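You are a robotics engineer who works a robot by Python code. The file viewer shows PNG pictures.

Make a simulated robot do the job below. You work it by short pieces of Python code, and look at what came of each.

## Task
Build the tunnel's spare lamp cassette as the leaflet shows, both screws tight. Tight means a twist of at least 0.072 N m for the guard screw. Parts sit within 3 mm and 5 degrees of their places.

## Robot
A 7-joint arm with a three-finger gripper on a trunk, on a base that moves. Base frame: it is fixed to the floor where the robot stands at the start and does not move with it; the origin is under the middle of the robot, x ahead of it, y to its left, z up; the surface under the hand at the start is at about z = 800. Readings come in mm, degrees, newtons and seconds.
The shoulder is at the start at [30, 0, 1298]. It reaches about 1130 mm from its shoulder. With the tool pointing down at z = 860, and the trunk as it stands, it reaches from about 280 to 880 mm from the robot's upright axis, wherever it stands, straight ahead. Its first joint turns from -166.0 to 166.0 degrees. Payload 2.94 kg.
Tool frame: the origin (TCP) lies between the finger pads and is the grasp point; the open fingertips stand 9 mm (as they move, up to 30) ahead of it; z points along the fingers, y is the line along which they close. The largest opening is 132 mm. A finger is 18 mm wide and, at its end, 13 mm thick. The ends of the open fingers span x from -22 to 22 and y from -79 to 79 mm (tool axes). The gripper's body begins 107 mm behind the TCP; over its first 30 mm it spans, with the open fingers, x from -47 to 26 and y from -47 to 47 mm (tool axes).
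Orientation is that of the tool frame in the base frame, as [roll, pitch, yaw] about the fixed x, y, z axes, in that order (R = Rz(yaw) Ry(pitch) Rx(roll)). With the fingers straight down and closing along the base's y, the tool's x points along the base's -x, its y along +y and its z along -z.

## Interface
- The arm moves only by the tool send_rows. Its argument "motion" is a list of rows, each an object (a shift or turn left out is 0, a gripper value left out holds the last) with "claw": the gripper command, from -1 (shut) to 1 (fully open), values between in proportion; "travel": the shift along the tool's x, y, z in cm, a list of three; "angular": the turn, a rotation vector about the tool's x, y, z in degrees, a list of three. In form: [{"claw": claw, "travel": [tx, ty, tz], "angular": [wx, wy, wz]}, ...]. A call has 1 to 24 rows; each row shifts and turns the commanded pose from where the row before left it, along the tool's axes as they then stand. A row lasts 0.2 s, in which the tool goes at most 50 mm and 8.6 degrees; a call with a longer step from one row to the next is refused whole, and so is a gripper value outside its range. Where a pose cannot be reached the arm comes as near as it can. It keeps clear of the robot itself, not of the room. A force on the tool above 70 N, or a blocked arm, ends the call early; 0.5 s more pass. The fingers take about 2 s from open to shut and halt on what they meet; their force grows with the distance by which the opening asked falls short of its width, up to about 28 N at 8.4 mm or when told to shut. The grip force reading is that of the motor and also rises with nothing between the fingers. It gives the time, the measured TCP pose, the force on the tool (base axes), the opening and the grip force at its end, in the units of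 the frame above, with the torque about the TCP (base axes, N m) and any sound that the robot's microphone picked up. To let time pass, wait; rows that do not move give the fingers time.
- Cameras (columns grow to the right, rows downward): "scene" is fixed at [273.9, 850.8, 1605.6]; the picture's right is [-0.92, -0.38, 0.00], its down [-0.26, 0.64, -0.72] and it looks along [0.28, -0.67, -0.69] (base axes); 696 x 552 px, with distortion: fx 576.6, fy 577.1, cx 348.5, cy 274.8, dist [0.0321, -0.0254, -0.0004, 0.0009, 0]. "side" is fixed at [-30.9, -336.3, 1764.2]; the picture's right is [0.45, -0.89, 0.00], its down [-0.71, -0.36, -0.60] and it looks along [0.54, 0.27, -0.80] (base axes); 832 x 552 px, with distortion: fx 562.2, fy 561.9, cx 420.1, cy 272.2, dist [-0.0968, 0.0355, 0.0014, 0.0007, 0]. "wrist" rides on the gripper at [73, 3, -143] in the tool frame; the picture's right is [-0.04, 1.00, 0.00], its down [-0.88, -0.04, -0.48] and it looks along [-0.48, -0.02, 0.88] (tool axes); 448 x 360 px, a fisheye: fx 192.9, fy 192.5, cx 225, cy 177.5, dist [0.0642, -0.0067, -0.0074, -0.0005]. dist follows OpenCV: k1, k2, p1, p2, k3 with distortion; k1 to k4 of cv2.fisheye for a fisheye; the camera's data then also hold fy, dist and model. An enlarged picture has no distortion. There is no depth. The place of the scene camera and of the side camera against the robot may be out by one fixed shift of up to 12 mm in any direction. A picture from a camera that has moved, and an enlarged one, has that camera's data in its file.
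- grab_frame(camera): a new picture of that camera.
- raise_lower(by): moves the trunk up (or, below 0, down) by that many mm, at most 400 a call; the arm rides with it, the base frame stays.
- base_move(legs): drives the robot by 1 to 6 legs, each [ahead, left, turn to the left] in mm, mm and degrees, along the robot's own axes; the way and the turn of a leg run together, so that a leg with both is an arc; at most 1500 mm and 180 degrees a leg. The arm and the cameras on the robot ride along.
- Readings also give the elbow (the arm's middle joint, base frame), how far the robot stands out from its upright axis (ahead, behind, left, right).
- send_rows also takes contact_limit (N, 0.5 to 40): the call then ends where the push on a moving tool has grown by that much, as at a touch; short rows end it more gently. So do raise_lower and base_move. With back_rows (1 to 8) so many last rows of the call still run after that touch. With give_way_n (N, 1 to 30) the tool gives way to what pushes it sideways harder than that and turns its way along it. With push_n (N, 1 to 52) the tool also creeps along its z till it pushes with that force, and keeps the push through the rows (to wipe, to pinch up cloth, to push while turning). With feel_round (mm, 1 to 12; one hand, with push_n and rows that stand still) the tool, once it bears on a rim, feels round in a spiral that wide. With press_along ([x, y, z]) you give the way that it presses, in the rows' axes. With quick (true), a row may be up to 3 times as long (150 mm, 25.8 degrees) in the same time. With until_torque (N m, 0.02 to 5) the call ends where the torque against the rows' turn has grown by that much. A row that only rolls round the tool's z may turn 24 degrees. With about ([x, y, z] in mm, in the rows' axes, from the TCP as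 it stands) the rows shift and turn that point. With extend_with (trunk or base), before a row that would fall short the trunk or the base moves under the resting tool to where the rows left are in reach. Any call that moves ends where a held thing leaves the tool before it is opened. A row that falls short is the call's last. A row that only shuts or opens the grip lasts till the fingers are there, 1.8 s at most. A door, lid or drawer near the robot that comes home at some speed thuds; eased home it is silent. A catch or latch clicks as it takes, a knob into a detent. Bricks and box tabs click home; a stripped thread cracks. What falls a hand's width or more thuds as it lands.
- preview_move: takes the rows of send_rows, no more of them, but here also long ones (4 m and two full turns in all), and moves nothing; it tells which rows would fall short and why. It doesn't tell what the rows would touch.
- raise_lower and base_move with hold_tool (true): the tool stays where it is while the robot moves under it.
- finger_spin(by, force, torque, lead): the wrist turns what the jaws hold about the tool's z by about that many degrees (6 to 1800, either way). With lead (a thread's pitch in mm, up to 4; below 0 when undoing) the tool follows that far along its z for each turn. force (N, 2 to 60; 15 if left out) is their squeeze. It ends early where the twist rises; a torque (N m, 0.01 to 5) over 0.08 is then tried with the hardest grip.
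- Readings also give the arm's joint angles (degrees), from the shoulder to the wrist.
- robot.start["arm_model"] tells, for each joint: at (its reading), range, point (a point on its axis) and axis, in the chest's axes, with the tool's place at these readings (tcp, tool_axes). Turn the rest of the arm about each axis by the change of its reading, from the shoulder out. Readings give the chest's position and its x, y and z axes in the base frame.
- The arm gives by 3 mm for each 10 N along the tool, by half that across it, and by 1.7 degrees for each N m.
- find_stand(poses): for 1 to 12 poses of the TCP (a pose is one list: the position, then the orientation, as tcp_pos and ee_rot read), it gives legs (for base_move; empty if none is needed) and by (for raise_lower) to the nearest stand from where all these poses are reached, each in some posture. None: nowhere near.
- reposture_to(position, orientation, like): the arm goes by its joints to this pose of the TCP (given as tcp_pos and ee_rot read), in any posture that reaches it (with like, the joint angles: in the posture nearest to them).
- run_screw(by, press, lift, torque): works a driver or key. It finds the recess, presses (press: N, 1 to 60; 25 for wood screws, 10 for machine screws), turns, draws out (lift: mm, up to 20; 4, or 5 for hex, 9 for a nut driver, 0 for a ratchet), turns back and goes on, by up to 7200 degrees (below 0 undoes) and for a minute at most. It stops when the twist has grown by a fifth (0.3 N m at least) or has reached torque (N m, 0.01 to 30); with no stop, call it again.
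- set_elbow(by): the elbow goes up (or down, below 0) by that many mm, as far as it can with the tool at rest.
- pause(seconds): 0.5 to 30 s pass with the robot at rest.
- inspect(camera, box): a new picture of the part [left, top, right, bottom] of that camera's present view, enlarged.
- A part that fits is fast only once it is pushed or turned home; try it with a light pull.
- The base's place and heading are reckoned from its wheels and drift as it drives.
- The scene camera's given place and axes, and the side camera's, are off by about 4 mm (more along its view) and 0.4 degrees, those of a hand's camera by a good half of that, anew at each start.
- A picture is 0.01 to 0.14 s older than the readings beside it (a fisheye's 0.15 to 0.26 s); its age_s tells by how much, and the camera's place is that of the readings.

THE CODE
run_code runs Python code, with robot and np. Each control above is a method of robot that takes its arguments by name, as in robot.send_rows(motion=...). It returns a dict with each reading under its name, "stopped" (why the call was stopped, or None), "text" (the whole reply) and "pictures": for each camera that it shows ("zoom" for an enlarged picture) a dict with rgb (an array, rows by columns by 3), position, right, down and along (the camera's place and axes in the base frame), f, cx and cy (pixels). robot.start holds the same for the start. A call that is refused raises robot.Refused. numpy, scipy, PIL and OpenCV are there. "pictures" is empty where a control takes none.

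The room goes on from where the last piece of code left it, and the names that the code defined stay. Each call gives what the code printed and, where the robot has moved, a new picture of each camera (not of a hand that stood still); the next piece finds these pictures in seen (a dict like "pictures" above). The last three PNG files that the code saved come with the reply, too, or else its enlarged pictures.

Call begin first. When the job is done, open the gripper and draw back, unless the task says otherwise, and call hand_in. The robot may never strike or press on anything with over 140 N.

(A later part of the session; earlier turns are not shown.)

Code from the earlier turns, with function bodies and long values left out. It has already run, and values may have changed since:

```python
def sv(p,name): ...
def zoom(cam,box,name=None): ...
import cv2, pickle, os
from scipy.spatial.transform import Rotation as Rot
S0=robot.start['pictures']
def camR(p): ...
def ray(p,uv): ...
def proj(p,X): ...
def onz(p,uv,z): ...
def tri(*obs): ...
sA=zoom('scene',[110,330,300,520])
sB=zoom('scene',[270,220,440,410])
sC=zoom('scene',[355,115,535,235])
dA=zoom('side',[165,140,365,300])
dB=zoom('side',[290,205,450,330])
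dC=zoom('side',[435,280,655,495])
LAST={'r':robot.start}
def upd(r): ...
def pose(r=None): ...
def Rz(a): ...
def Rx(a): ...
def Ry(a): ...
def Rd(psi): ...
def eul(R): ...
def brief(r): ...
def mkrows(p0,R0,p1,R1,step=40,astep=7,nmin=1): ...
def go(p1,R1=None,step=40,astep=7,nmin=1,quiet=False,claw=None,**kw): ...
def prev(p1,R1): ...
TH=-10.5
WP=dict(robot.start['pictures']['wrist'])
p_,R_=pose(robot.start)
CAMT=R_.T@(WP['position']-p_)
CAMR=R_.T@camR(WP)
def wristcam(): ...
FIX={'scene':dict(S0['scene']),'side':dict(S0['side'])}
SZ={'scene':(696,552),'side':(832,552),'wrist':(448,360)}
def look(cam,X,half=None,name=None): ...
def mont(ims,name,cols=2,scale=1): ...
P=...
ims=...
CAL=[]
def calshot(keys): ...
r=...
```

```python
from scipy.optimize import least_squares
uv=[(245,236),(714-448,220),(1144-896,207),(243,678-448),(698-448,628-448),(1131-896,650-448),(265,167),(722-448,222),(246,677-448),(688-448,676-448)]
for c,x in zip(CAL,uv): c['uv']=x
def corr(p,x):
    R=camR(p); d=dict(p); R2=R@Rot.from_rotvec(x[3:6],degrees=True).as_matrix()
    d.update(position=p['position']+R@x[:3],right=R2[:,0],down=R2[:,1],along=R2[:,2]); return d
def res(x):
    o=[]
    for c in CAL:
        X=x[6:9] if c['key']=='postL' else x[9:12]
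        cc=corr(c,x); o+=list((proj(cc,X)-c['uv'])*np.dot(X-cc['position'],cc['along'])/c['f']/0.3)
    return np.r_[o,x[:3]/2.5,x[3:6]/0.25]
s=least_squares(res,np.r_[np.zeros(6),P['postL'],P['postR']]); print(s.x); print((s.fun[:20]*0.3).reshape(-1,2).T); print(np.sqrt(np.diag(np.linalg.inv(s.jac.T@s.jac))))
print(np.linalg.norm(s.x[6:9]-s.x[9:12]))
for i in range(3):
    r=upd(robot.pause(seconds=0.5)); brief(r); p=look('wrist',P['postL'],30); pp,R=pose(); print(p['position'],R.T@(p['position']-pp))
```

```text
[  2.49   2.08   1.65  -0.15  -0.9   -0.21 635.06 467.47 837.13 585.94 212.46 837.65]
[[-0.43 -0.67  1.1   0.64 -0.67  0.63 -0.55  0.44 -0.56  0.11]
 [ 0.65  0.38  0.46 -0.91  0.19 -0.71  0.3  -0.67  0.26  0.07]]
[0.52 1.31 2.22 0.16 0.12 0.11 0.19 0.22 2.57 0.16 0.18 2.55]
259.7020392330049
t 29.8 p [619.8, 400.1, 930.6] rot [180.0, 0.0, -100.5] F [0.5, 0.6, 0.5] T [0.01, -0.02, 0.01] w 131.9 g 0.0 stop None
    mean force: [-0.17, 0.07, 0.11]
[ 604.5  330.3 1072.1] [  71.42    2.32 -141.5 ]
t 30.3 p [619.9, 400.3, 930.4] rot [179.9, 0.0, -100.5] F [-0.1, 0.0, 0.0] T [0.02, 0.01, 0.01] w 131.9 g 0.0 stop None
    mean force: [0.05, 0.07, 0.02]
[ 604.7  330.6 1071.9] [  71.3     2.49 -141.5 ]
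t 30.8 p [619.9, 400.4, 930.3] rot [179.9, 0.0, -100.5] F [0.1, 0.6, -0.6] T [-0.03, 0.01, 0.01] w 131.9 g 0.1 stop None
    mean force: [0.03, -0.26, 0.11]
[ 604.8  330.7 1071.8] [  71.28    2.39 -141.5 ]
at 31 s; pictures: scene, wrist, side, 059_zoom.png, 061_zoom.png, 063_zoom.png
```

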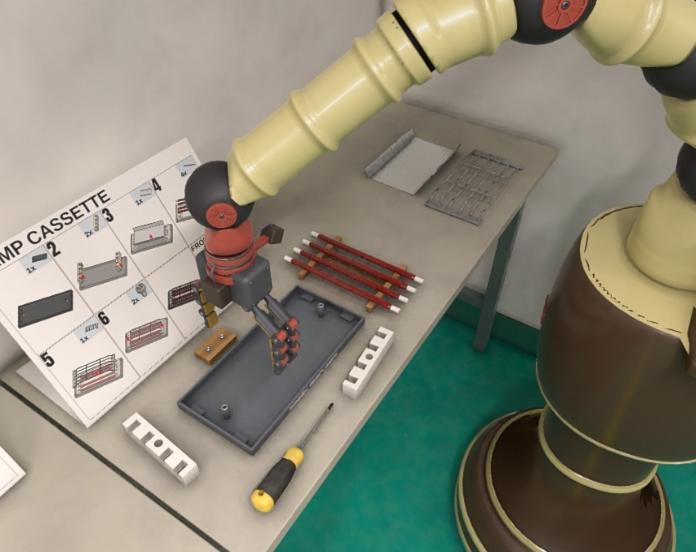

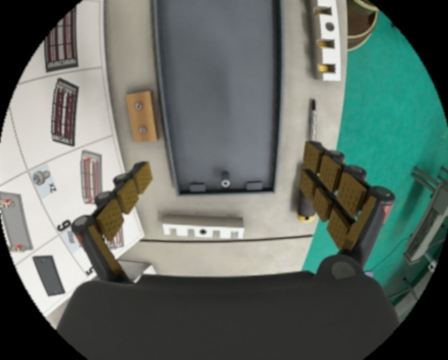

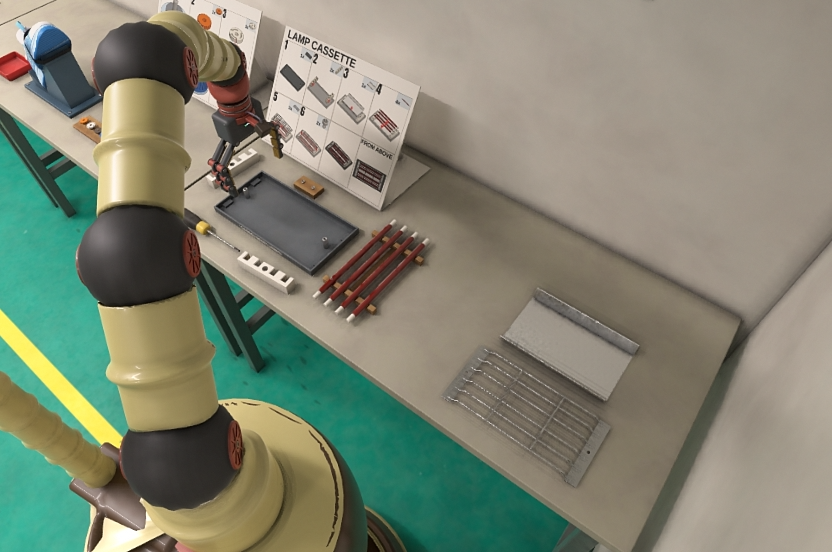

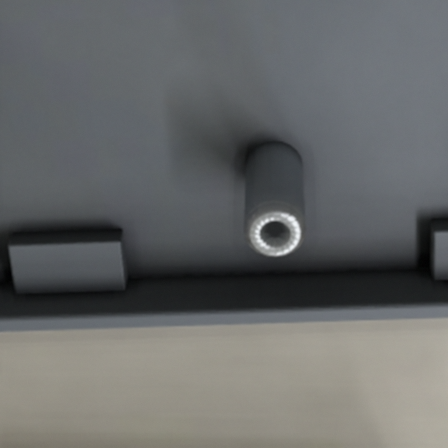

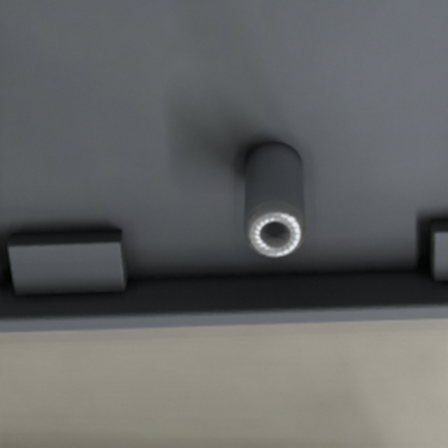

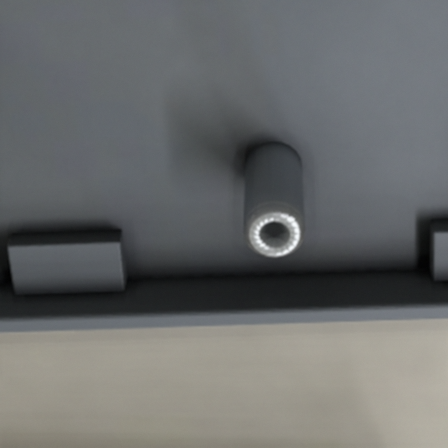

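```python
XC=s.x[:6].copy()
CMD={'p':pose()[0],'R':pose()[1]}
def err():
    p,R=pose(); return p-CMD['p'],Rot.from_matrix(R@CMD['R'].T).as_rotvec(degrees=True)
def sync(g=1.0):
    dp,dr=err(); CMD['p']=CMD['p']+g*dp; CMD['R']=Rot.from_rotvec(g*dr,degrees=True).as_matrix()@CMD['R']
def go(p1,R1=None,step=40,astep=7,nmin=1,quiet=False,claw=None,settle=0,g=0.0,**kw):
    p0,R0=CMD['p'],CMD['R']; R1=R0 if R1 is None else R1; p1=np.array(p1,float)
    rows=mkrows(p0,R0,p1,R1,step,astep,nmin)
    if claw is not None: rows[0]['claw']=claw
    for i in range(0,len(rows),24):
        r=upd(robot.send_rows(motion=rows[i:i+24],**kw))
        if r['stopped']: break
    if r['stopped']: brief(r); sync(); return r
    CMD['p']=p1; CMD['R']=R1
    txt=r['text']
    if 'short' in txt or 'sound' in txt: print(txt)
    if settle: r=upd(robot.pause(seconds=settle))
    if not quiet: print('p',r['tcp_pos'],'err',*err(),'F',r['force'],'w',r['gripper_width'],'g',r['grasp_force'])
    if g: sync(g)
    return r
def grip(w,n=1):
    c=float(np.clip(w/66.-1,-1,1)); r=upd(robot.send_rows(motion=[{'claw':c}]*n)); brief(r); return r
go([600,200,930],Rd(TH),settle=1)
go([560,-90,930],settle=1)
go([560,-90,880],settle=1)
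for d in ([2,0,0],[0,2,0],[-2,0,0],[0,-2,0],[0,0,-2],[0,0,2]):
    go(CMD['p']+d,settle=1)
grip(0)
pp=CMD['p']+[0,0,-15]
mont([look('wrist',pp,40),look('scene',pp),look('side',pp)],'a.png')
```

```text
p [600.6, 199.4, 928.0] err [ 0.6 -0.6 -2. ] [-0.05 -0.29 -0.1 ] F [-0.1, -0.3, 0.2] w 131.9 g 0.0
p [559.3, -91.6, 925.7] err [-0.7 -1.6 -4.3] [ 0.28 -0.15  0.  ] F [0.3, 0.2, -0.1] w 131.9 g 0.0
p [562.5, -91.7, 876.1] err [ 2.5 -1.7 -3.9] [ 0.28 -0.15  0.  ] F [0.8, -0.4, 0.3] w 131.9 g 0.0
p [564.1, -90.4, 876.6] err [ 2.1 -0.4 -3.4] [ 0.28 -0.15  0.  ] F [-1.0, -0.3, 0.0] w 131.9 g 0.0
p [563.3, -89.3, 875.3] err [ 1.3 -1.3 -4.7] [ 0.28 -0.15  0.  ] F [-0.2, 0.1, -0.1] w 131.9 g 0.0
p [561.3, -87.5, 876.7] err [ 1.3  0.5 -3.3] [ 0.28 -0.15  0.  ] F [0.4, 0.5, -0.1] w 131.9 g 0.0
p [561.4, -90.1, 876.3] err [ 1.4 -0.1 -3.7] [ 0.28 -0.15  0.  ] F [0.3, -0.3, -0.5] w 131.9 g 0.0
p [560.5, -90.9, 875.3] err [ 0.5 -0.9 -2.7] [ 0.28 -0.15  0.  ] F [-0.5, -0.4, 0.8] w 131.9 g 0.1
p [561.1, -89.8, 876.5] err [ 1.1  0.2 -3.5] [ 0.28 -0.15  0.  ] F [0.2, -0.1, -0.3] w 131.9 g 0.1
t 52.6 p [559.5, -90.4, 876.2] rot [179.7, 0.0, 169.4] F [0.0, -0.8, 1.0] T [-0.02, -0.01, -0.01] w 0.0 g 22.4 stop None
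    mean force: [0.11, 0.02, -0.01] | joints allow a turn about the tool's z of: [170.0, -170.0]
at 53 s; pictures: scene, wrist, side, a.png
```

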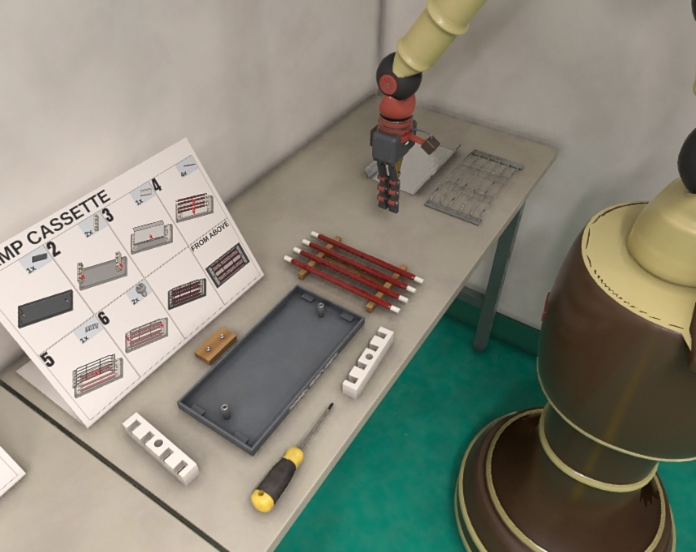

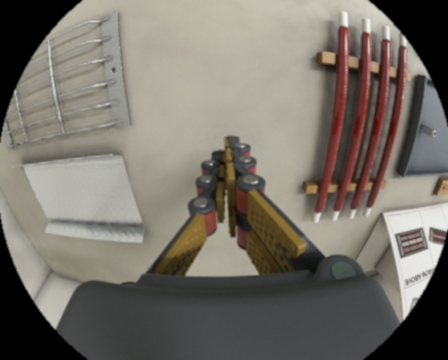

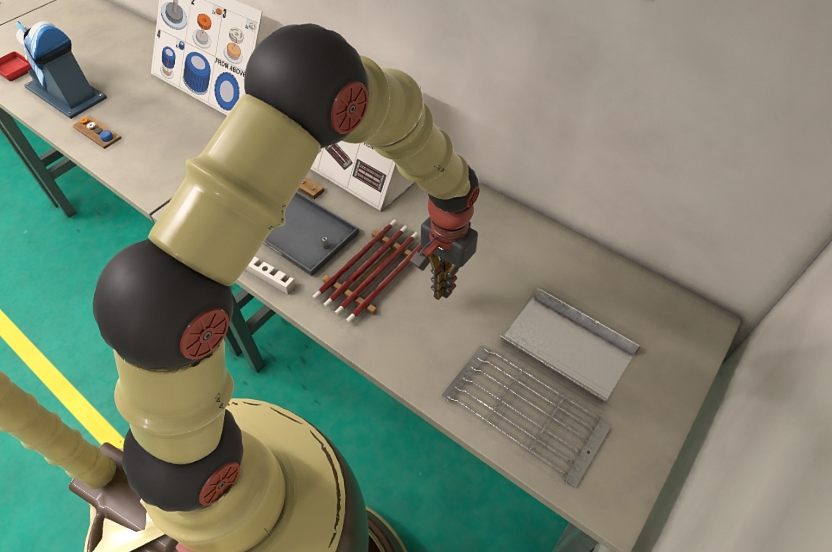

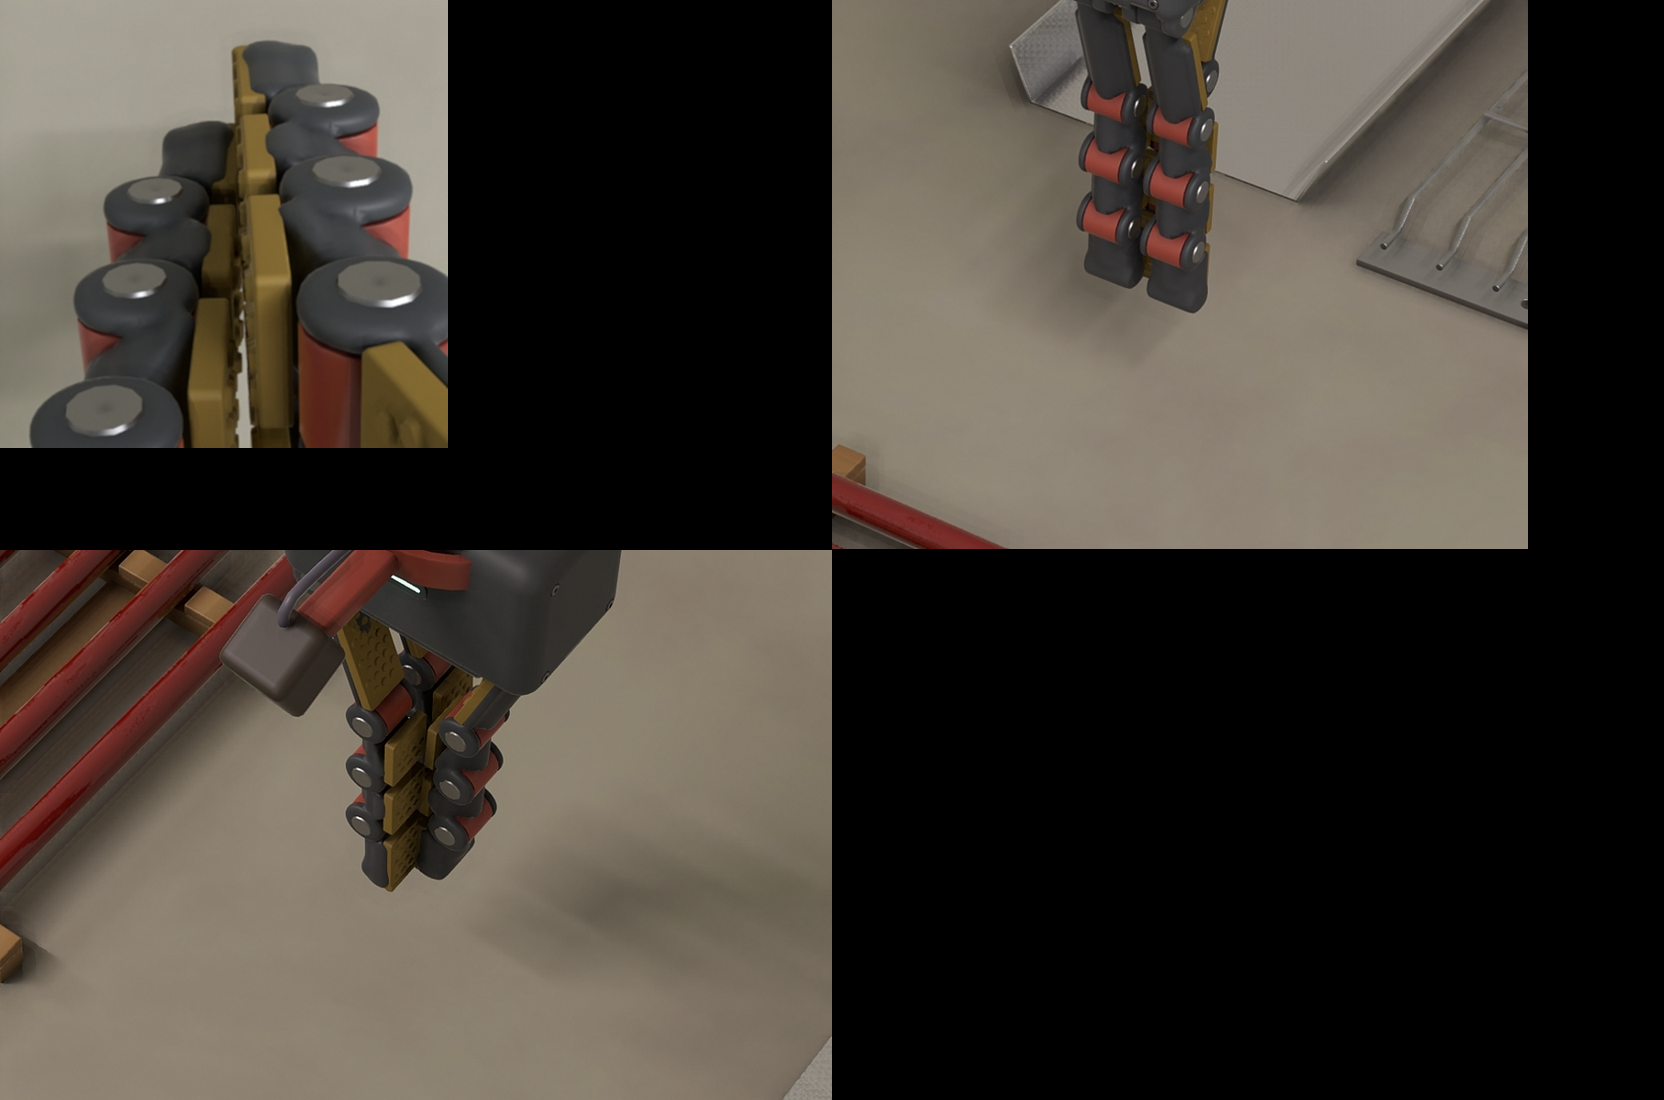

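```python
KF={'P':np.diag([2.**2]*3+[0.3**2]*3),'lastrot':None}
def skew(v): return np.array([[0,-v[2],v[1]],[v[2],0,-v[0]],[-v[1],v[0],0]])
def kf_prop(dp,dang):
    F=np.eye(6); F[:3,3:]=-skew(dp)*np.pi/180
    L=np.linalg.norm(dp)
    KF['P']=F@KF['P']@F.T+np.diag([0.03**2+(0.002*L)**2+(0.004*dang)**2]*3+[(0.0001*L)**2+(0.0006*dang)**2]*3)
def kf_meas():
    dp,dr=err(); rot=tuple(LAST['r']['ee_rot'])
    sr=0.17 if rot!=KF['lastrot'] else 5.; KF['lastrot']=rot
    Rm=np.diag([0.8**2]*3+[sr**2]*3); Pm=KF['P']; K=Pm@np.linalg.inv(Pm+Rm); x=K@np.r_[dp,dr]
    KF['P']=(np.eye(6)-K)@Pm
    CMD['p']=CMD['p']+x[:3]; CMD['R']=Rot.from_rotvec(x[3:],degrees=True).as_matrix()@CMD['R']
def resync(sp=1.0,sr=None):
    p,R=pose(); CMD['p']=p; Pm=KF['P'].copy(); Pm[:3,:]=0; Pm[:,:3]=0; Pm[:3,:3]=np.eye(3)*sp**2
    if sr: CMD['R']=R; Pm[3:,3:]=np.eye(3)*sr**2
    KF['P']=Pm
def go(p1,R1=None,step=40,astep=7,nmin=1,quiet=False,claw=None,settle=0.5,meas=True,**kw):
    p0,R0=CMD['p'],CMD['R']; R1=R0 if R1 is None else R1; p1=np.array(p1,float)
    rows=mkrows(p0,R0,p1,R1,step,astep,nmin)
    if claw is not None: rows[0]['claw']=claw
    for i in range(0,len(rows),24):
        r=upd(robot.send_rows(motion=rows[i:i+24],**kw))
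        if r['stopped']: break
    if r['stopped']:
        brief(r); resync(1.0,0.2 if np.linalg.norm(R1-R0)>0.02 else None); return r
    kf_prop(p1-p0,np.degrees(Rot.from_matrix(R0.T@R1).magnitude()))
    CMD['p']=p1; CMD['R']=R1
    txt=r['text']
    if 'short' in txt or 'sound' in txt or 'heard' in txt: print(txt)
    if settle:
        r=upd(robot.pause(seconds=settle))
        if 'sound' in r['text']: print(r['text'])
    e=err()
    if meas: kf_meas()
    if not quiet: print('est',CMD['p'],'read',r['tcp_pos'],'err',*e,'F',r.get('mean force',r['force']),'w',r['gripper_width'],'g',r['grasp_force'])
    return r
def down(dz,lim=3,step=2,**kw):
    return go(CMD['p']+[0,0,-dz],step=max(step,dz/24),contact_limit=lim,**kw)
CMD['p']=np.array([561.3,-90.6,876.3]); KF['P']=np.diag([0.4**2]*3+[0.1**2]*3); CMD['R']=Rot.from_rotvec([0.35,-0.2,0],degrees=True).as_matrix()@CMD['R']
go([560,-90,845],Rd(TH))
for w in (0,15,30,70,115):
    if w: grip(w)
    r=down(36,3,1.5); r=upd(robot.pause(seconds=0.5)); print('W',w,r['tcp_pos'],r['mean force'])
    go([560,-90,840],Rd(TH))
```

```text
est [559.95 -89.67 845.14] read [559.8, -88.3, 845.7] err [-0.2  1.7  0.7] [-0.2   0.04 -0.  ] F [0.32, 0.21, 0.07] w 0.0 g 23.6
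t 57.5 p [559.0, -90.6, 826.6] rot [-179.8, 0.0, 169.5] F [-1.2, 0.1, 2.3] T [0.03, -0.01, -0.02] w 0.0 g 24.0 stop stopped in row 16: the force on the tool changed by as much as was asked; the commanded pose now lies on the row's line, as far along as the tool got
    joints allow a turn about the tool's z of: [170.0, -170.0] | stopped in row 16: the force on the tool changed by as much as was asked; the commanded pose now lies on the row's line, as far along as the tool got
W 0 [559.0, -90.6, 826.6] [-0.48, 0.43, 1.93]
est [560.06 -90.49 839.39] read [560.1, -90.8, 839.0] err [ 0.1 -0.8 -1. ] [-0.2   0.04 -0.  ] F [-0.09, 0.3, -0.35] w 0.0 g 22.7
t 60.1 p [560.4, -89.4, 838.4] rot [-179.9, -0.2, 169.5] F [-0.2, -0.8, 0.2] T [0.03, 0.03, 0.02] w 14.8 g 0.0 stop None
    mean force: [0.07, 0.27, -0.08] | joints allow a turn about the tool's z of: [170.0, -170.0]
t 62.4 p [560.3, -88.8, 828.2] rot [-179.9, -0.2, 169.5] F [-1.0, -0.5, -0.9] T [-0.02, -0.01, -0.02] w 14.8 g 0.1 stop stopped in row 9: the force on the tool changed by as much as was asked; the commanded pose now lies on the row's line, as far along as the tool got
    joints allow a turn about the tool's z of: [170.0, -170.0] | stopped in row 9: the force on the tool changed by as much as was asked; the commanded pose now lies on the row's line, as far along as the tool got
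W 15 [560.8, -89.2, 827.6] [-0.08, -0.27, 0.74]
est [560.43 -90.85 840.37] read [560.7, -91.4, 840.6] err [ 0.7 -1.4  0.6] [-0.08  0.12  0.  ] F [-0.38, -0.25, -0.14] w 14.8 g 0.1
t 64.8 p [560.4, -90.9, 840.5] rot [-179.8, -0.2, 169.5] F [0.5, 0.4, 0.0] T [-0.02, 0.03, -0.02] w 30.2 g 0.1 stop None
    mean force: [-0.17, -0.21, 0.25] | joints allow a turn about the tool's z of: [170.0, -170.0]
t 67.4 p [559.7, -90.1, 830.4] rot [-179.9, -0.2, 169.5] F [-0.2, 0.6, 0.7] T [-0.03, 0.0, 0.02] w 30.2 g 0.1 stop stopped in row 10: the force on the tool changed by as much as was asked; the commanded pose now lies on the row's line, as far along as the tool got
    joints allow a turn about the tool's z of: [170.0, -170.0] | stopped in row 10: the force on the tool changed by as much as was asked; the commanded pose now lies on the row's line, as far along as the tool got
W 30 [559.0, -90.2, 830.0] [0.16, -0.36, 0.4]
est [560.31 -90.3  839.45] read [560.5, -90.5, 839.1] err [ 0.5 -0.5 -0.9] [-0.16  0.23  0.  ] F [0.01, -0.05, 0.19] w 30.2 g 0.1
t 70.2 p [560.6, -90.9, 838.9] rot [-179.8, -0.2, 169.5] F [-0.1, 0.1, -0.5] T [0.0, 0.02, 0.02] w 69.8 g 0.0 stop None
    mean force: [-0.07, 0.15, 0.18] | joints allow a turn about the tool's z of: [170.0, -170.0]
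t 72.5 p [560.4, -91.0, 829.3] rot [-179.9, -0.2, 169.5] F [-0.3, 0.1, 1.1] T [0.08, -0.04, 0.05] w 69.8 g 0.0 stop stopped in row 9: the force on the tool changed by as much as was asked; the commanded pose now lies on the row's line, as far along as the tool got
    joints allow a turn about the tool's z of: [170.0, -170.0] | stopped in row 9: the force on the tool changed by as much as was asked; the commanded pose now lies on the row's line, as far along as the tool got
W 70 [560.4, -90.9, 829.3] [0.12, 0.36, 1.2]
est [560.   -89.51 839.02] read [560.0, -89.2, 838.4] err [ 0.   0.8 -1.6] [-0.16  0.23  0.  ] F [-0.1, 0.09, 0.03] w 69.8 g 0.0
t 75.3 p [559.0, -89.7, 838.0] rot [-179.8, 0.1, 169.4] F [0.1, 0.3, 0.0] T [0.01, -0.01, 0.0] w 114.6 g 0.0 stop None
    mean force: [-0.11, -0.04, 0.1] | joints allow a turn about the tool's z of: [170.0, -170.0]
t 79.3 p [560.6, -89.8, 817.0] rot [-179.9, 0.1, 169.4] F [-0.2, 0.1, 2.4] T [0.04, 0.06, 0.03] w 114.6 g 0.7 stop stopped in row 17: the force on the tool changed by as much as was asked; the commanded pose now lies on the row's line, as far along as the tool got
    joints allow a turn about the tool's z of: [170.0, -170.0] | stopped in row 17: the force on the tool changed by as much as was asked; the commanded pose now lies on the row's line, as far along as the tool got
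W 115 [560.6, -89.8, 817.0] [-0.26, -0.09, 2.33]
est [560.18 -89.38 839.27] read [560.3, -89.0, 838.8] err [ 0.3  1.  -1.2] [-0.21 -0.06 -0.1 ] F [-0.15, 0.3, -0.19] w 114.6 g 0.1
at 81 s; pictures: scene, wrist, side
```

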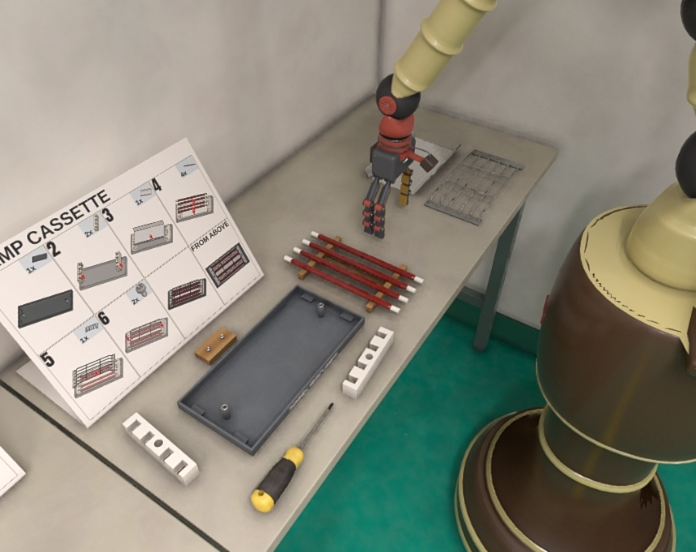

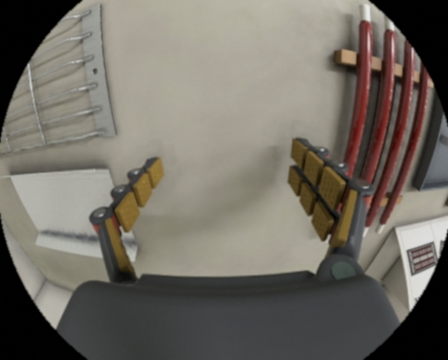

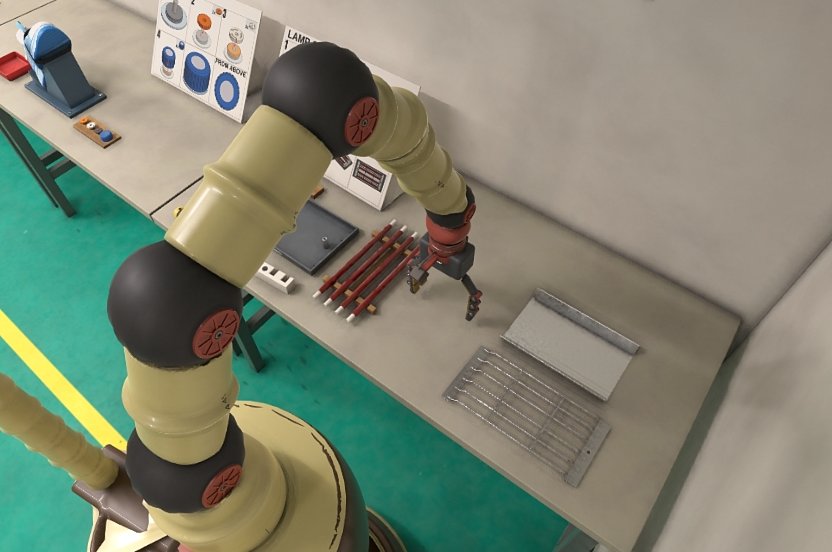

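```python
def ext(w): return 30.4-(55-np.sqrt(55**2-((w-45)/2)**2))
_look=look
def look(cam,X,half=None,name=None):
    p=_look(cam,X,half,name); p['est']=(CMD['p'].copy(),CMD['R'].copy()); return p
P['postL']=np.array([635,467.5,836.]);P['postR']=np.array([586,212.5,836.])
P['s1']=np.array([729.5,368.8,821]);P['s2']=np.array([723.5,335.3,821])
CAL2=[]
def shots(keys):
    for k in keys:
        p=look('wrist',P[k],30); p['key']=k; CAL2.append(p)
go([560,-90,900],claw=1,quiet=True)
for pos,psi,keys in [([586,212,870],TH,['postR']),([586,212,980],TH,['postR']),([540,260,900],TH,['postR']),([640,250,900],TH,['postR']),
                ([586,212,870],TH-90,['postR']),([586,212,980],TH-90,['postR']),([610,330,900],TH-90,['postR','postL']),
                ([586,212,870],TH-180,['postR']),([586,212,960],TH-180,['postR']),
                ([586,212,870],TH-90,['postR']),([586,212,870],TH,['postR']),([586,212,870],TH+90,['postR']),([586,212,980],TH+90,['postR','postL']),
                ([635,467,870],TH+90,['postL','postR']),([635,467,870],TH,['postL']),([610,340,920],TH,['postL','postR']),([635,467,870],TH-90,['postL']),([635,467,960],TH-90,['postL','postR'])]:
    r=go(pos,Rd(psi),settle=1)
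    if r['stopped']: break
    shots(keys)
def findpost(p):
    g=cv2.GaussianBlur(cv2.cvtColor(p['rgb'],cv2.COLOR_RGB2GRAY),(0,0),1.2)
    best=None
    for th in range(110,160,5):
        m=(g>th).astype(np.uint8); cs,h=cv2.findContours(m,cv2.RETR_CCOMP,cv2.CHAIN_APPROX_NONE)
        for c,hh in zip(cs,h[0] if h is not None else []):
            if hh[3]>=0 and 150<cv2.contourArea(c)<3000:
                e=cv2.fitEllipse(c); fill=cv2.contourArea(c)/(np.pi*e[1][0]*e[1][1]/4)
                if np.hypot(e[0][0]-224,e[0][1]-224)<130 and fill>0.95:
                    best=(best or [])+[e[0]]
    return None if best is None else np.median(best,0)
ims=[]
for c in CAL2:
    c['uv']=findpost(c); im=c['rgb'].copy()
    u,v=(224,224) if c['uv'] is None else c['uv']
    if c['uv'] is not None: cv2.circle(im,(int(round(u)),int(round(v))),1,(255,0,0),-1)
    u=int(np.clip(u,70,378));v=int(np.clip(v,70,378)); ims.append(im[v-70:v+70,u-70:u+70])
mont(ims,'a.png',6,1.5); print([c['uv'] for c in CAL2])
```

```text
est [585.49 212.69 870.22] read [585.0, 213.4, 870.6] err [-1.   1.4  0.6] [-0.31 -0.04 -0.1 ] F [0.16, -0.08, 0.1] w 131.6 g 0.0
est [586.43 212.38 979.84] read [587.1, 213.0, 979.6] err [ 1.1  1.  -0.4] [-0.31 -0.04 -0.1 ] F [-0.03, 0.0, -0.06] w 131.6 g 0.0
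est [539.88 260.18 899.97] read [539.6, 260.6, 899.9] err [-0.4  0.6 -0.1] [-0.31 -0.04 -0.1 ] F [-0.03, 0.0, -0.24] w 131.6 g 0.0
est [640.42 249.66 899.78] read [641.5, 248.8, 899.2] err [ 1.5 -1.2 -0.8] [-0.31 -0.04 -0.1 ] F [-0.13, -0.03, 0.15] w 131.6 g 0.0
est [586.23 211.65 870.3 ] read [586.7, 211.0, 870.9] err [ 0.7 -1.   0.9] [-0.2   0.04  0.2 ] F [0.23, -0.06, -0.05] w 131.6 g 0.0
est [585.54 211.42 979.42] read [584.5, 210.1, 978.0] err [-1.5 -1.9 -2. ] [-0.2   0.04  0.2 ] F [-0.06, 0.13, 0.01] w 131.6 g 0.0
est [610.43 330.05 899.88] read [611.3, 330.2, 899.7] err [ 1.3  0.2 -0.3] [-0.1   0.02 -0.1 ] F [0.11, 0.07, -0.13] w 131.6 g 0.0
t: 106.3
tcp_pos: [597.1, 260.6, 884.5]
ee_rot: [-178.3, 0.1, 29.7]
force: [0.0, -0.1, -0.5]
wrist_torque: [0.01, -0.01, 0.0]
gripper_width: 131.6
grasp_force: 0.1
joint angles: [-24.0, 31.0, 27.0, 83.2, 2.5, 38.7, 172.3]
elbow: [327.7, 133.0, 1452.7]
out of reach, approached as far as the arm can: row 8 (row 8: joint 7 at its end (1 is at the shoulder); short by 3.0 mm and 4.0 degrees)
joints allow a turn about the tool's z of: [0.0, -340.0]
trunk travel left (down, up): [-212.0, 328.0]
robot x, y, heading: [-1.4, 3.9, -0.1]
stands out: [689.0, 270.0, 339.0, 270.0]
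chest position: [6.2, 3.5, 1177.2]
chest axes: [[1.0, 0.0, -0.0052], [0.0, 1.0, -0.003], [0.0052, 0.003, 1.0]]
est [592.23 229.88 875.28] read [597.3, 260.7, 884.4] err [11.3 48.7 14.4] [ 1.68  0.49 40.19] F [-0.12, 0.09, -0.34] w 131.6 g 0.1
t: 109.2
tcp_pos: [598.0, 251.8, 912.7]
ee_rot: [-177.7, -0.2, 27.3]
force: [0.6, 0.3, 0.5]
wrist_torque: [0.01, -0.01, 0.01]
gripper_width: 131.6
grasp_force: 0.1
joint angles: [-22.9, 28.4, 26.3, 84.5, 3.6, 40.5, 172.8]
elbow: [316.7, 119.5, 1471.3]
out of reach, approached as far as the arm can: row 2 (row 2: joint 7 at its end (1 is at the shoulder); short by 28.0 mm and 4.0 degrees)
joints allow a turn about the tool's z of: [0.0, -340.0]
trunk travel left (down, up): [-242.0, 298.0]
robot x, y, heading: [-1.4, 3.9, -0.1]
stands out: [691.0, 270.0, 331.0, 270.0]
chest position: [6.3, 3.5, 1177.2]
chest axes: [[1.0, 0.0, -0.0053], [0.0, 1.0, -0.003], [0.0053, 0.003, 1.0]]
est [592.16 222.85 945.74] read [597.9, 251.7, 912.6] err [ 11.9  39.7 -47.4] [ 2.35  0.14 37.8 ] F [-0.2, 0.04, 0.13] w 131.6 g 0.2
est [591.36 222.03 858.99] read [597.0, 243.2, 837.9] err [ 11.   31.2 -32.1] [ 2.1   0.39 31.1 ] F [-0.46, 0.09, -0.24] w 131.6 g 0.0
est [590.62 218.1  862.1 ] read [596.3, 231.4, 847.0] err [ 10.3  19.4 -23. ] [ 1.3   0.24 24.5 ] F [0.05, -0.1, 0.08] w 131.6 g 0.1
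est [589.7  215.55 865.13] read [594.9, 223.5, 855.9] err [  8.9  11.5 -14.1] [ 1.   -0.02 18.7 ] F [0.36, -0.29, -0.25] w 131.6 g 0.1
est [588.64 213.58 976.67] read [593.0, 218.7, 968.9] err [  7.    6.7 -11.1] [ 0.91  0.15 14.4 ] F [-0.29, -0.12, -0.01] w 131.6 g 0.0
est [607.25 472.48 868.93] read [585.8, 477.1, 867.1] err [-49.2  10.1  -2.9] [ 0.9  -0.08 11.3 ] F [-0.04, 0.12, 0.02] w 131.6 g 0.0
est [625.29 471.08 869.06] read [614.8, 475.5, 867.5] err [-20.2   8.5  -2.5] [ 0.49 -0.15  8.9 ] F [-0.15, -0.04, -0.08] w 131.6 g 0.0
est [612.85 340.63 919.04] read [614.8, 341.9, 917.5] err [ 4.8  1.9 -2.5] [ 0.48 -0.16  6.5 ] F [0.15, -0.04, 0.05] w 131.6 g 0.1
est [630.07 468.67 869.32] read [624.3, 470.6, 868.2] err [-10.7   3.6  -1.8] [0.51 0.03 5.7 ] F [-0.06, -0.26, -0.1] w 131.6 g 0.2
est [633.51 467.89 959.46] read [631.1, 469.6, 958.2] err [-3.9  2.6 -1.8] [ 0.4  -0.06  4.1 ] F [0.06, 0.06, 0.23] w 131.6 g 0.1
[array([234.44, 202.21]), array([236.07, 219.08]), array([237.59, 203.4 ]), array([255.75, 220.54]), array([256.48, 202.38]), None, array([244.03, 205.62]), array([252.16, 140.2 ]), array([255.59, 194.89]), array([253.92, 204.85]), array([256.72, 204.91]), array([242.14, 203.03]), array([236.46, 189.38]), array([237.66, 209.98]), array([244.56, 200.27]), array([246.53, 200.39]), None, array([245.66, 199.83]), None, array([254.39, 231.68]), None, array([248.44, 213.53]), array([239.31, 204.24])]
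at 141 s; pictures: scene, wrist, side, a.png
```

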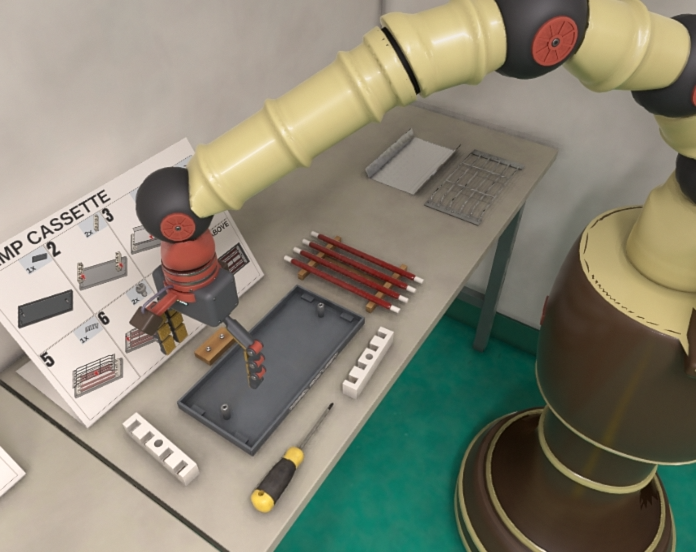

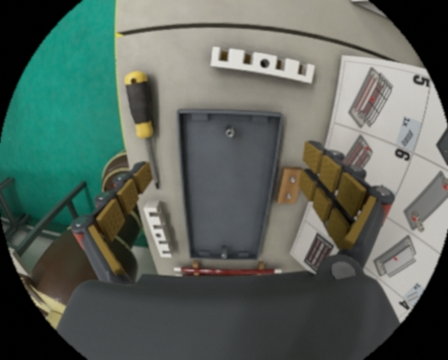

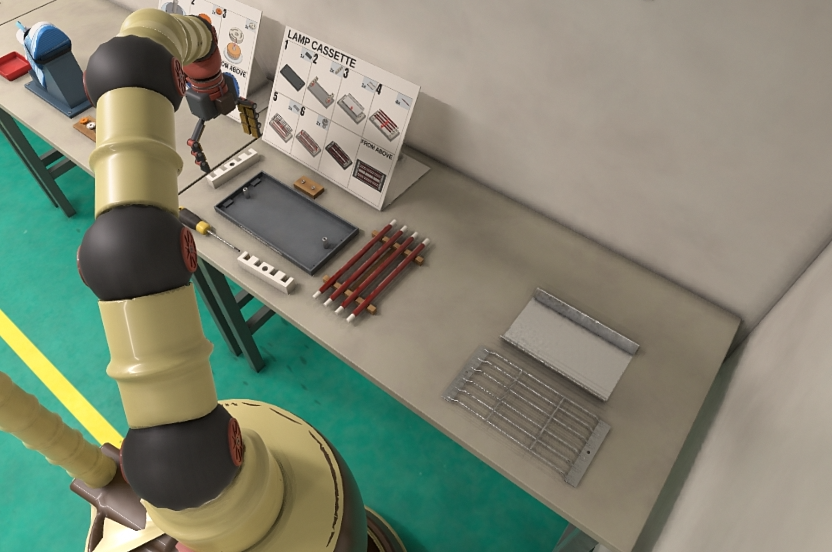

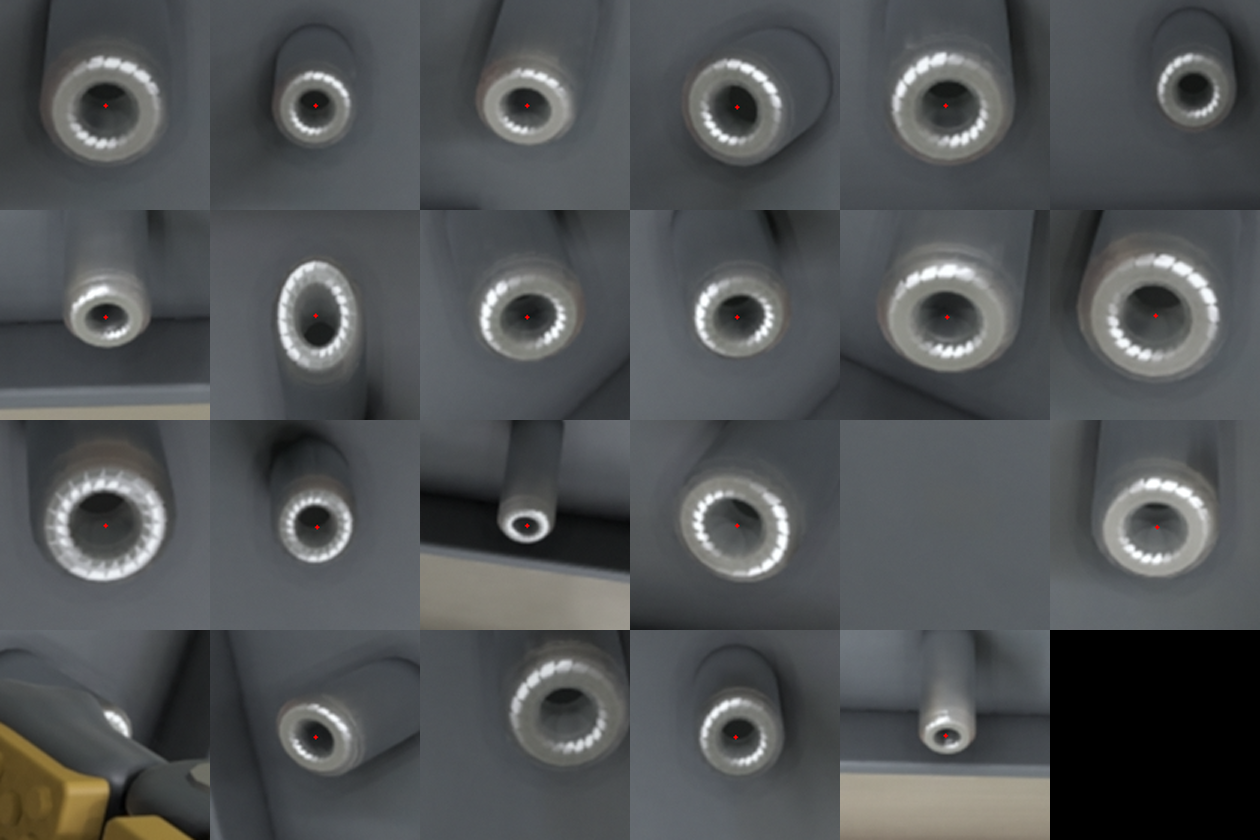

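```python
class Halt(Exception): pass
def go(p1,R1=None,step=40,astep=7,nmin=1,quiet=False,claw=None,settle=0.5,meas=True,tol=5,check=True,**kw):
    p0,R0=CMD['p'],CMD['R']; R1=R0 if R1 is None else R1; p1=np.array(p1,float)
    ang=np.degrees(Rot.from_matrix(R0.T@R1).magnitude())
    if check and (ang>3 or np.linalg.norm(p1-p0)>30):
        t=robot.preview_move(motion=mkrows(p0,R0,p1,R1,80,15))['text']
        if 'every row is in reach' not in t: raise Halt(t)
    rows=mkrows(p0,R0,p1,R1,step,astep,nmin)
    if claw is not None: rows[0]['claw']=claw
    for i in range(0,len(rows),24):
        r=upd(robot.send_rows(motion=rows[i:i+24],**kw))
        if 'out of reach' in r['text']:
            resync(1.5,0.5); raise Halt(r['text'])
        if r['stopped']: break
    if r['stopped']:
        brief(r); resync(1.0,0.2 if ang>1 else None)
        if 'as much as was asked' not in r['stopped']: raise Halt(r['stopped'])
        return r
    kf_prop(p1-p0,ang)
    CMD['p']=p1; CMD['R']=R1
    txt=r['text']
    if 'short' in txt or 'sound' in txt or 'heard' in txt: print(txt)
    if settle:
        r=upd(robot.pause(seconds=settle))
        if 'sound' in r['text']: print(r['text'])
    e=err()
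    if np.linalg.norm(e[0])>tol or np.linalg.norm(e[1])>2: print(r['text']); raise Halt('pose error %s %s'%e)
    if meas: kf_meas()
    if not quiet: print('est',CMD['p'],'err',*e,'F',r.get('mean force',r['force']),'w',r['gripper_width'],'g',r['grasp_force'])
    return r
resync(0.8,0.17)
def diffimg(a,b):
    d=np.abs(cv2.GaussianBlur(a,(0,0),1).astype(int)-cv2.GaussianBlur(b,(0,0),1).astype(int)).max(2); return np.clip(d*4,0,255).astype(np.uint8)
n=zoom('side',[165,140,365,300]); sv(diffimg(n['rgb'],dA['rgb']),'a.png')
obs=[c for c in CAL+CAL2 if c['uv'] is not None]
def res(x):
    o=[]
    for c in obs:
        X=x[6:9] if c['key']=='postL' else x[9:12]
        cc=corr(c,x); oo,d=ray(cc,c['uv']); e=(X-oo)-d*np.dot(X-oo,d); L=np.linalg.norm(X-oo)
        o+=list(e/np.hypot(0.7,L*0.002))
    return np.r_[o,x[:3]/2.5,x[3:6]/0.4]
s=least_squares(res,np.r_[np.zeros(6),P['postL'],P['postR']]); print(s.x); print(np.linalg.norm(s.fun[:-6].reshape(-1,3),axis=1)); print(np.sqrt(np.diag(np.linalg.inv(s.jac.T@s.jac))))
print(np.linalg.norm(s.x[6:9]-s.x[9:12]))
offs=np.array([c['tcp'][1].T@(c['position']-c['tcp'][0]) for c in CAL+CAL2]); print(offs.mean(0),offs.std(0))
rr=Rot.from_matrix([c['tcp'][1].T@camR(c) for c in CAL+CAL2]); print(rr.mean().as_matrix(),(rr*rr.mean().inv()).as_rotvec(degrees=True).std(0))
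```

```text
[ -0.35   2.44   1.73  -0.09  -0.17  -0.13 634.9  467.51 837.89 586.45 212.4  837.07]
[1.41 1.5  1.86 1.48 0.27 1.43 0.63 1.16 0.72 0.58 1.12 0.45 1.29 0.5  1.28 0.66 0.77 0.83 0.32 1.09 0.87 0.55 0.15 0.82 1.17 1.51 0.45 0.99 0.39]
[0.69 1.28 2.18 0.15 0.16 0.16 0.35 0.36 2.72 0.24 0.26 2.64]
259.6738125371019
[  73.18    3.34 -143.54] [1.23 1.15 0.67]
[[-0.04 -0.88 -0.48]
 [ 1.   -0.04 -0.02]
 [-0.   -0.48  0.88]] [0.11 0.07 0.1 ]
at 141 s; pictures: a.png
```

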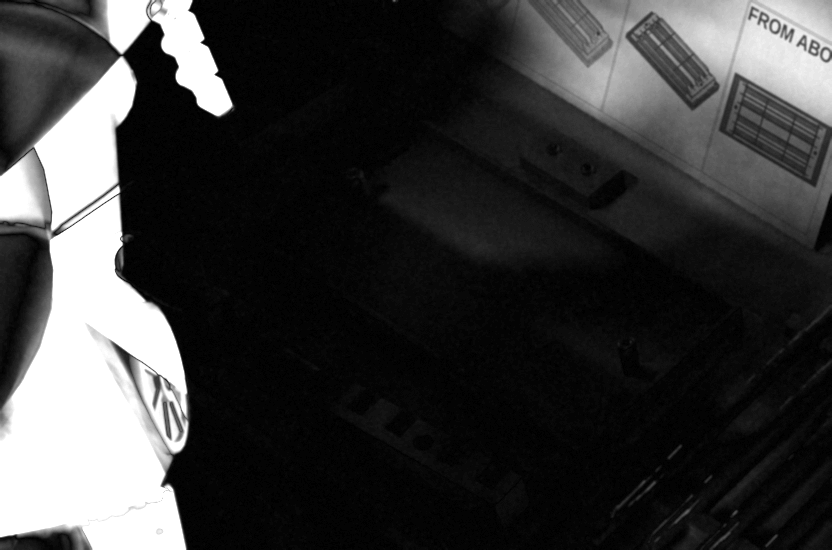

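```python
CAMT=offs.mean(0); CAMR=rr.mean().as_matrix()
def fuse(c,useest=True):
    # camera pose as a blend of the given one and of those from the read and the filtered tool pose
    Ps=[c['position'],c['tcp'][0]+c['tcp'][1]@CAMT]; Rs=[camR(c),c['tcp'][1]@CAMR]; w=[1,1]
    if useest and 'est' in c and np.linalg.norm(c['est'][0]-c['tcp'][0])<3 and np.linalg.norm(c['est'][1]-c['tcp'][1])<0.015:
        Ps.append(c['est'][0]+c['est'][1]@CAMT); Rs.append(c['est'][1]@CAMR); w.append(1.5)
    d=dict(c); M=Rot.from_matrix(Rs).mean(w).as_matrix()
    d.update(position=np.average(Ps,0,w),right=M[:,0],down=M[:,1],along=M[:,2]); return d
fo=[fuse(c) for c in obs]
def res(x):
    o=[]
    for c in fo:
        X=x[6:9] if c['key']=='postL' else x[9:12]
        cc=corr(c,x); oo,d=ray(cc,c['uv']); e=(X-oo)-d*np.dot(X-oo,d); L=np.linalg.norm(X-oo)
        o+=list(e/np.hypot(0.5,L*0.0015))
    return np.r_[o,x[:3]/2.5,x[3:6]/0.4,(x[8]-834)/0.3,(x[11]-834)/0.3]
s=least_squares(res,np.r_[np.zeros(6),P['postL'],P['postR']]); print(s.x); print(np.linalg.norm(s.fun[:-8].reshape(-1,3),axis=1)); print(np.sqrt(np.diag(np.linalg.inv(s.jac.T@s.jac))))
XC=s.x[:6].copy(); P['postL']=s.x[6:9].copy(); P['postR']=s.x[9:12].copy()
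d=P['postL']-P['postR']; print(np.linalg.norm(d),np.degrees(np.arctan2(d[1],d[0]))-90)
# fixed cameras: correct by the two posts
XF={}
for k,ob in (('scene',[(sA,(404,222),'postL'),(sB,(248,245),'postR')]),('side',[(dA,(353,173),'postL'),(dA,(627,343),'postR')])):
    def rf(x):
        o=[]
        for p,uv,n in ob:
            oo,dd=ray(corr(p,x),uv); e=(P[n]-oo); o+=list((e-dd*np.dot(e,dd))/0.4)
        return np.r_[o,x[:3]/7,x[3:]/0.3]
    ss=least_squares(rf,np.zeros(6)); XF[k]=ss.x; print(k,ss.x,ss.fun[:6]*0.4)
def look(cam,X,half=None,name=None):
    c=corr(wristcam(),XC) if cam=='wrist' else corr(FIX[cam],XF[cam])
    u,v=proj(c,X); W,H=SZ[cam]
    half=half or W/12
    hv=half if cam=='wrist' else half*H/W
    u=np.clip(u,half,W-half); v=np.clip(v,hv,H-hv)
    p=dict(zoom(cam,[round(u-half),round(v-hv),round(u+half),round(v+hv)],name))
    p['tcp']=pose(); p['cam']=cam; p['est']=(CMD['p'].copy(),CMD['R'].copy()); p['raw']={k:v for k,v in p.items() if k!='rgb'}
    return corr(fuse(p),XC) if cam=='wrist' else corr(p,XF[cam])
cA,cB,cC=[corr(p,XF['scene']) for p in (sA,sB,sC)]; eA,eB,eC=[corr(p,XF['side']) for p in (dA,dB,dC)]
for n,a,b in [('h1',(cA,(213,327)),(eA,(306,88))),('h2',(cB,(389,394)),(eA,(423,442))),
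 ('s1',(cA,(357,54)),(eA,(552,148))),('s2',(cA,(395,17)),(eA,(587,168))),
 ('tFL',(cA,(267,209)),(eA,(411,110))),('tNL',(cA,(483,350)),(eA,(246,231))),
 ('tFR',(cB,(181,186)),(eA,(741,307))),('tNR',(cB,(375,282)),(eA,(582,451))),
 ('gL',(cC,(377,416)),(eC,(212,231))),('gR',(cC,(551,212)),(eC,(523,436))),
 ('rFL',(cC,(41,250)),(eC,(390,19))),('rFR',(cC,(219,93)),(eC,(650,166))),
 ('rNL',(cC,(245,326)),(eC,(297,139))),('rNR',(cC,(410,155)),(eC,(569,305))),
 ('dtip',(cB,(283,529)),(eA,(340,386))),('dhole',(cA,(510,471)),(eA,(126,238))),
 ('l1F',(cB,(145,109)),(eB,(528,70))),('l1N',(cB,(477,262)),(eB,(171,407))),
 ('l4F',(cB,(223,39)),(eB,(671,152))),('l4N',(cB,(544,177)),(eB,(320,509)))]:
    P[n],e=tri(a,b); print(n,P[n],e)
go([640,500,930],Rd(TH))
go([690,553,890],Rd(TH))
w1=look('wrist',P['h1'],75,'a.png'); w2=look('wrist',P['h1'],30,'b.png'); print(proj(w1,P['h1']),proj(w2,P['h1']))
```

```text
[ -0.26   1.53   4.07  -0.01  -0.22  -0.1  635.33 467.34 834.09 586.68 211.64 833.95]
[0.95 1.49 2.89 1.81 1.54 1.98 1.23 1.63 1.54 1.64 1.56 1.06 0.87 1.51 1.34 0.43 0.61 0.72 0.68 1.14 0.6  0.77 0.66 0.62 0.18 1.22 0.89 0.43 0.55]
[0.53 0.49 0.57 0.11 0.12 0.12 0.24 0.25 0.28 0.17 0.18 0.28]
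260.28374461692636 -10.773630985288577
scene [  3.3    7.45 -13.    -0.16   0.19  -0.03] [ 0.06  0.16 -0.05 -0.09 -0.12  0.07]
side [-5.06 -0.06  0.66  0.08 -0.07  0.32] [ 0.13 -0.05  0.05 -0.13  0.06 -0.05]
h1 [695.32 556.74 829.06] [0.2, 0.2]
h2 [463.41 285.18 829.67] [0.67, 0.67]
s1 [730.41 368.05 818.05] [0.03, 0.03]
s2 [724.5  334.38 817.91] [0.14, 0.14]
tFL [716.61 481.4  819.85] [0.28, 0.28]
tNL [565.2  510.7  820.26] [1.04, 1.04]
tFR [656.3  168.13 820.16] [0.15, 0.15]
tNR [506.49 197.51 819.56] [1.22, 1.22]
gL [ 441.64 -189.34  804.55] [0.25, 0.25]
gR [ 392.93 -443.8   804.87] [0.29, 0.29]
rFL [ 674.56 -246.79  824.07] [0.65, 0.65]
rFR [ 630.33 -470.53  824.95] [0.87, 0.87]
rNL [ 533.61 -219.78  823.4 ] [0.03, 0.03]
rNR [ 490.51 -444.58  824.47] [0.08, 0.08]
dtip [491.03 378.73 804.18] [0.7, 0.7]
dhole [516.16 567.88 833.86] [0.37, 0.37]
l1F [714.7  106.23 817.23] [0.08, 0.08]
l1N [451.92 156.03 818.64] [0.59, 0.59]
l4F [696.8   15.21 817.13] [0.23, 0.23]
l4N [434.84  64.93 818.35] [0.26, 0.26]
est [639.54 500.87 930.66] err [-0.9  1.6  1.2] [-0.   0.  -0.3] F [-0.35, -0.1, -0.25] w 131.6 g 0.1
est [690.19 553.72 889.82] err [ 0.4  2.1 -0.4] [-0.08  0.12 -0.3 ] F [0.42, -0.08, 0.04] w 131.6 g 0.1
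[224.6  239.88] [229.73 233.2 ]
at 146 s; pictures: scene, wrist, side, a.png, b.png
```

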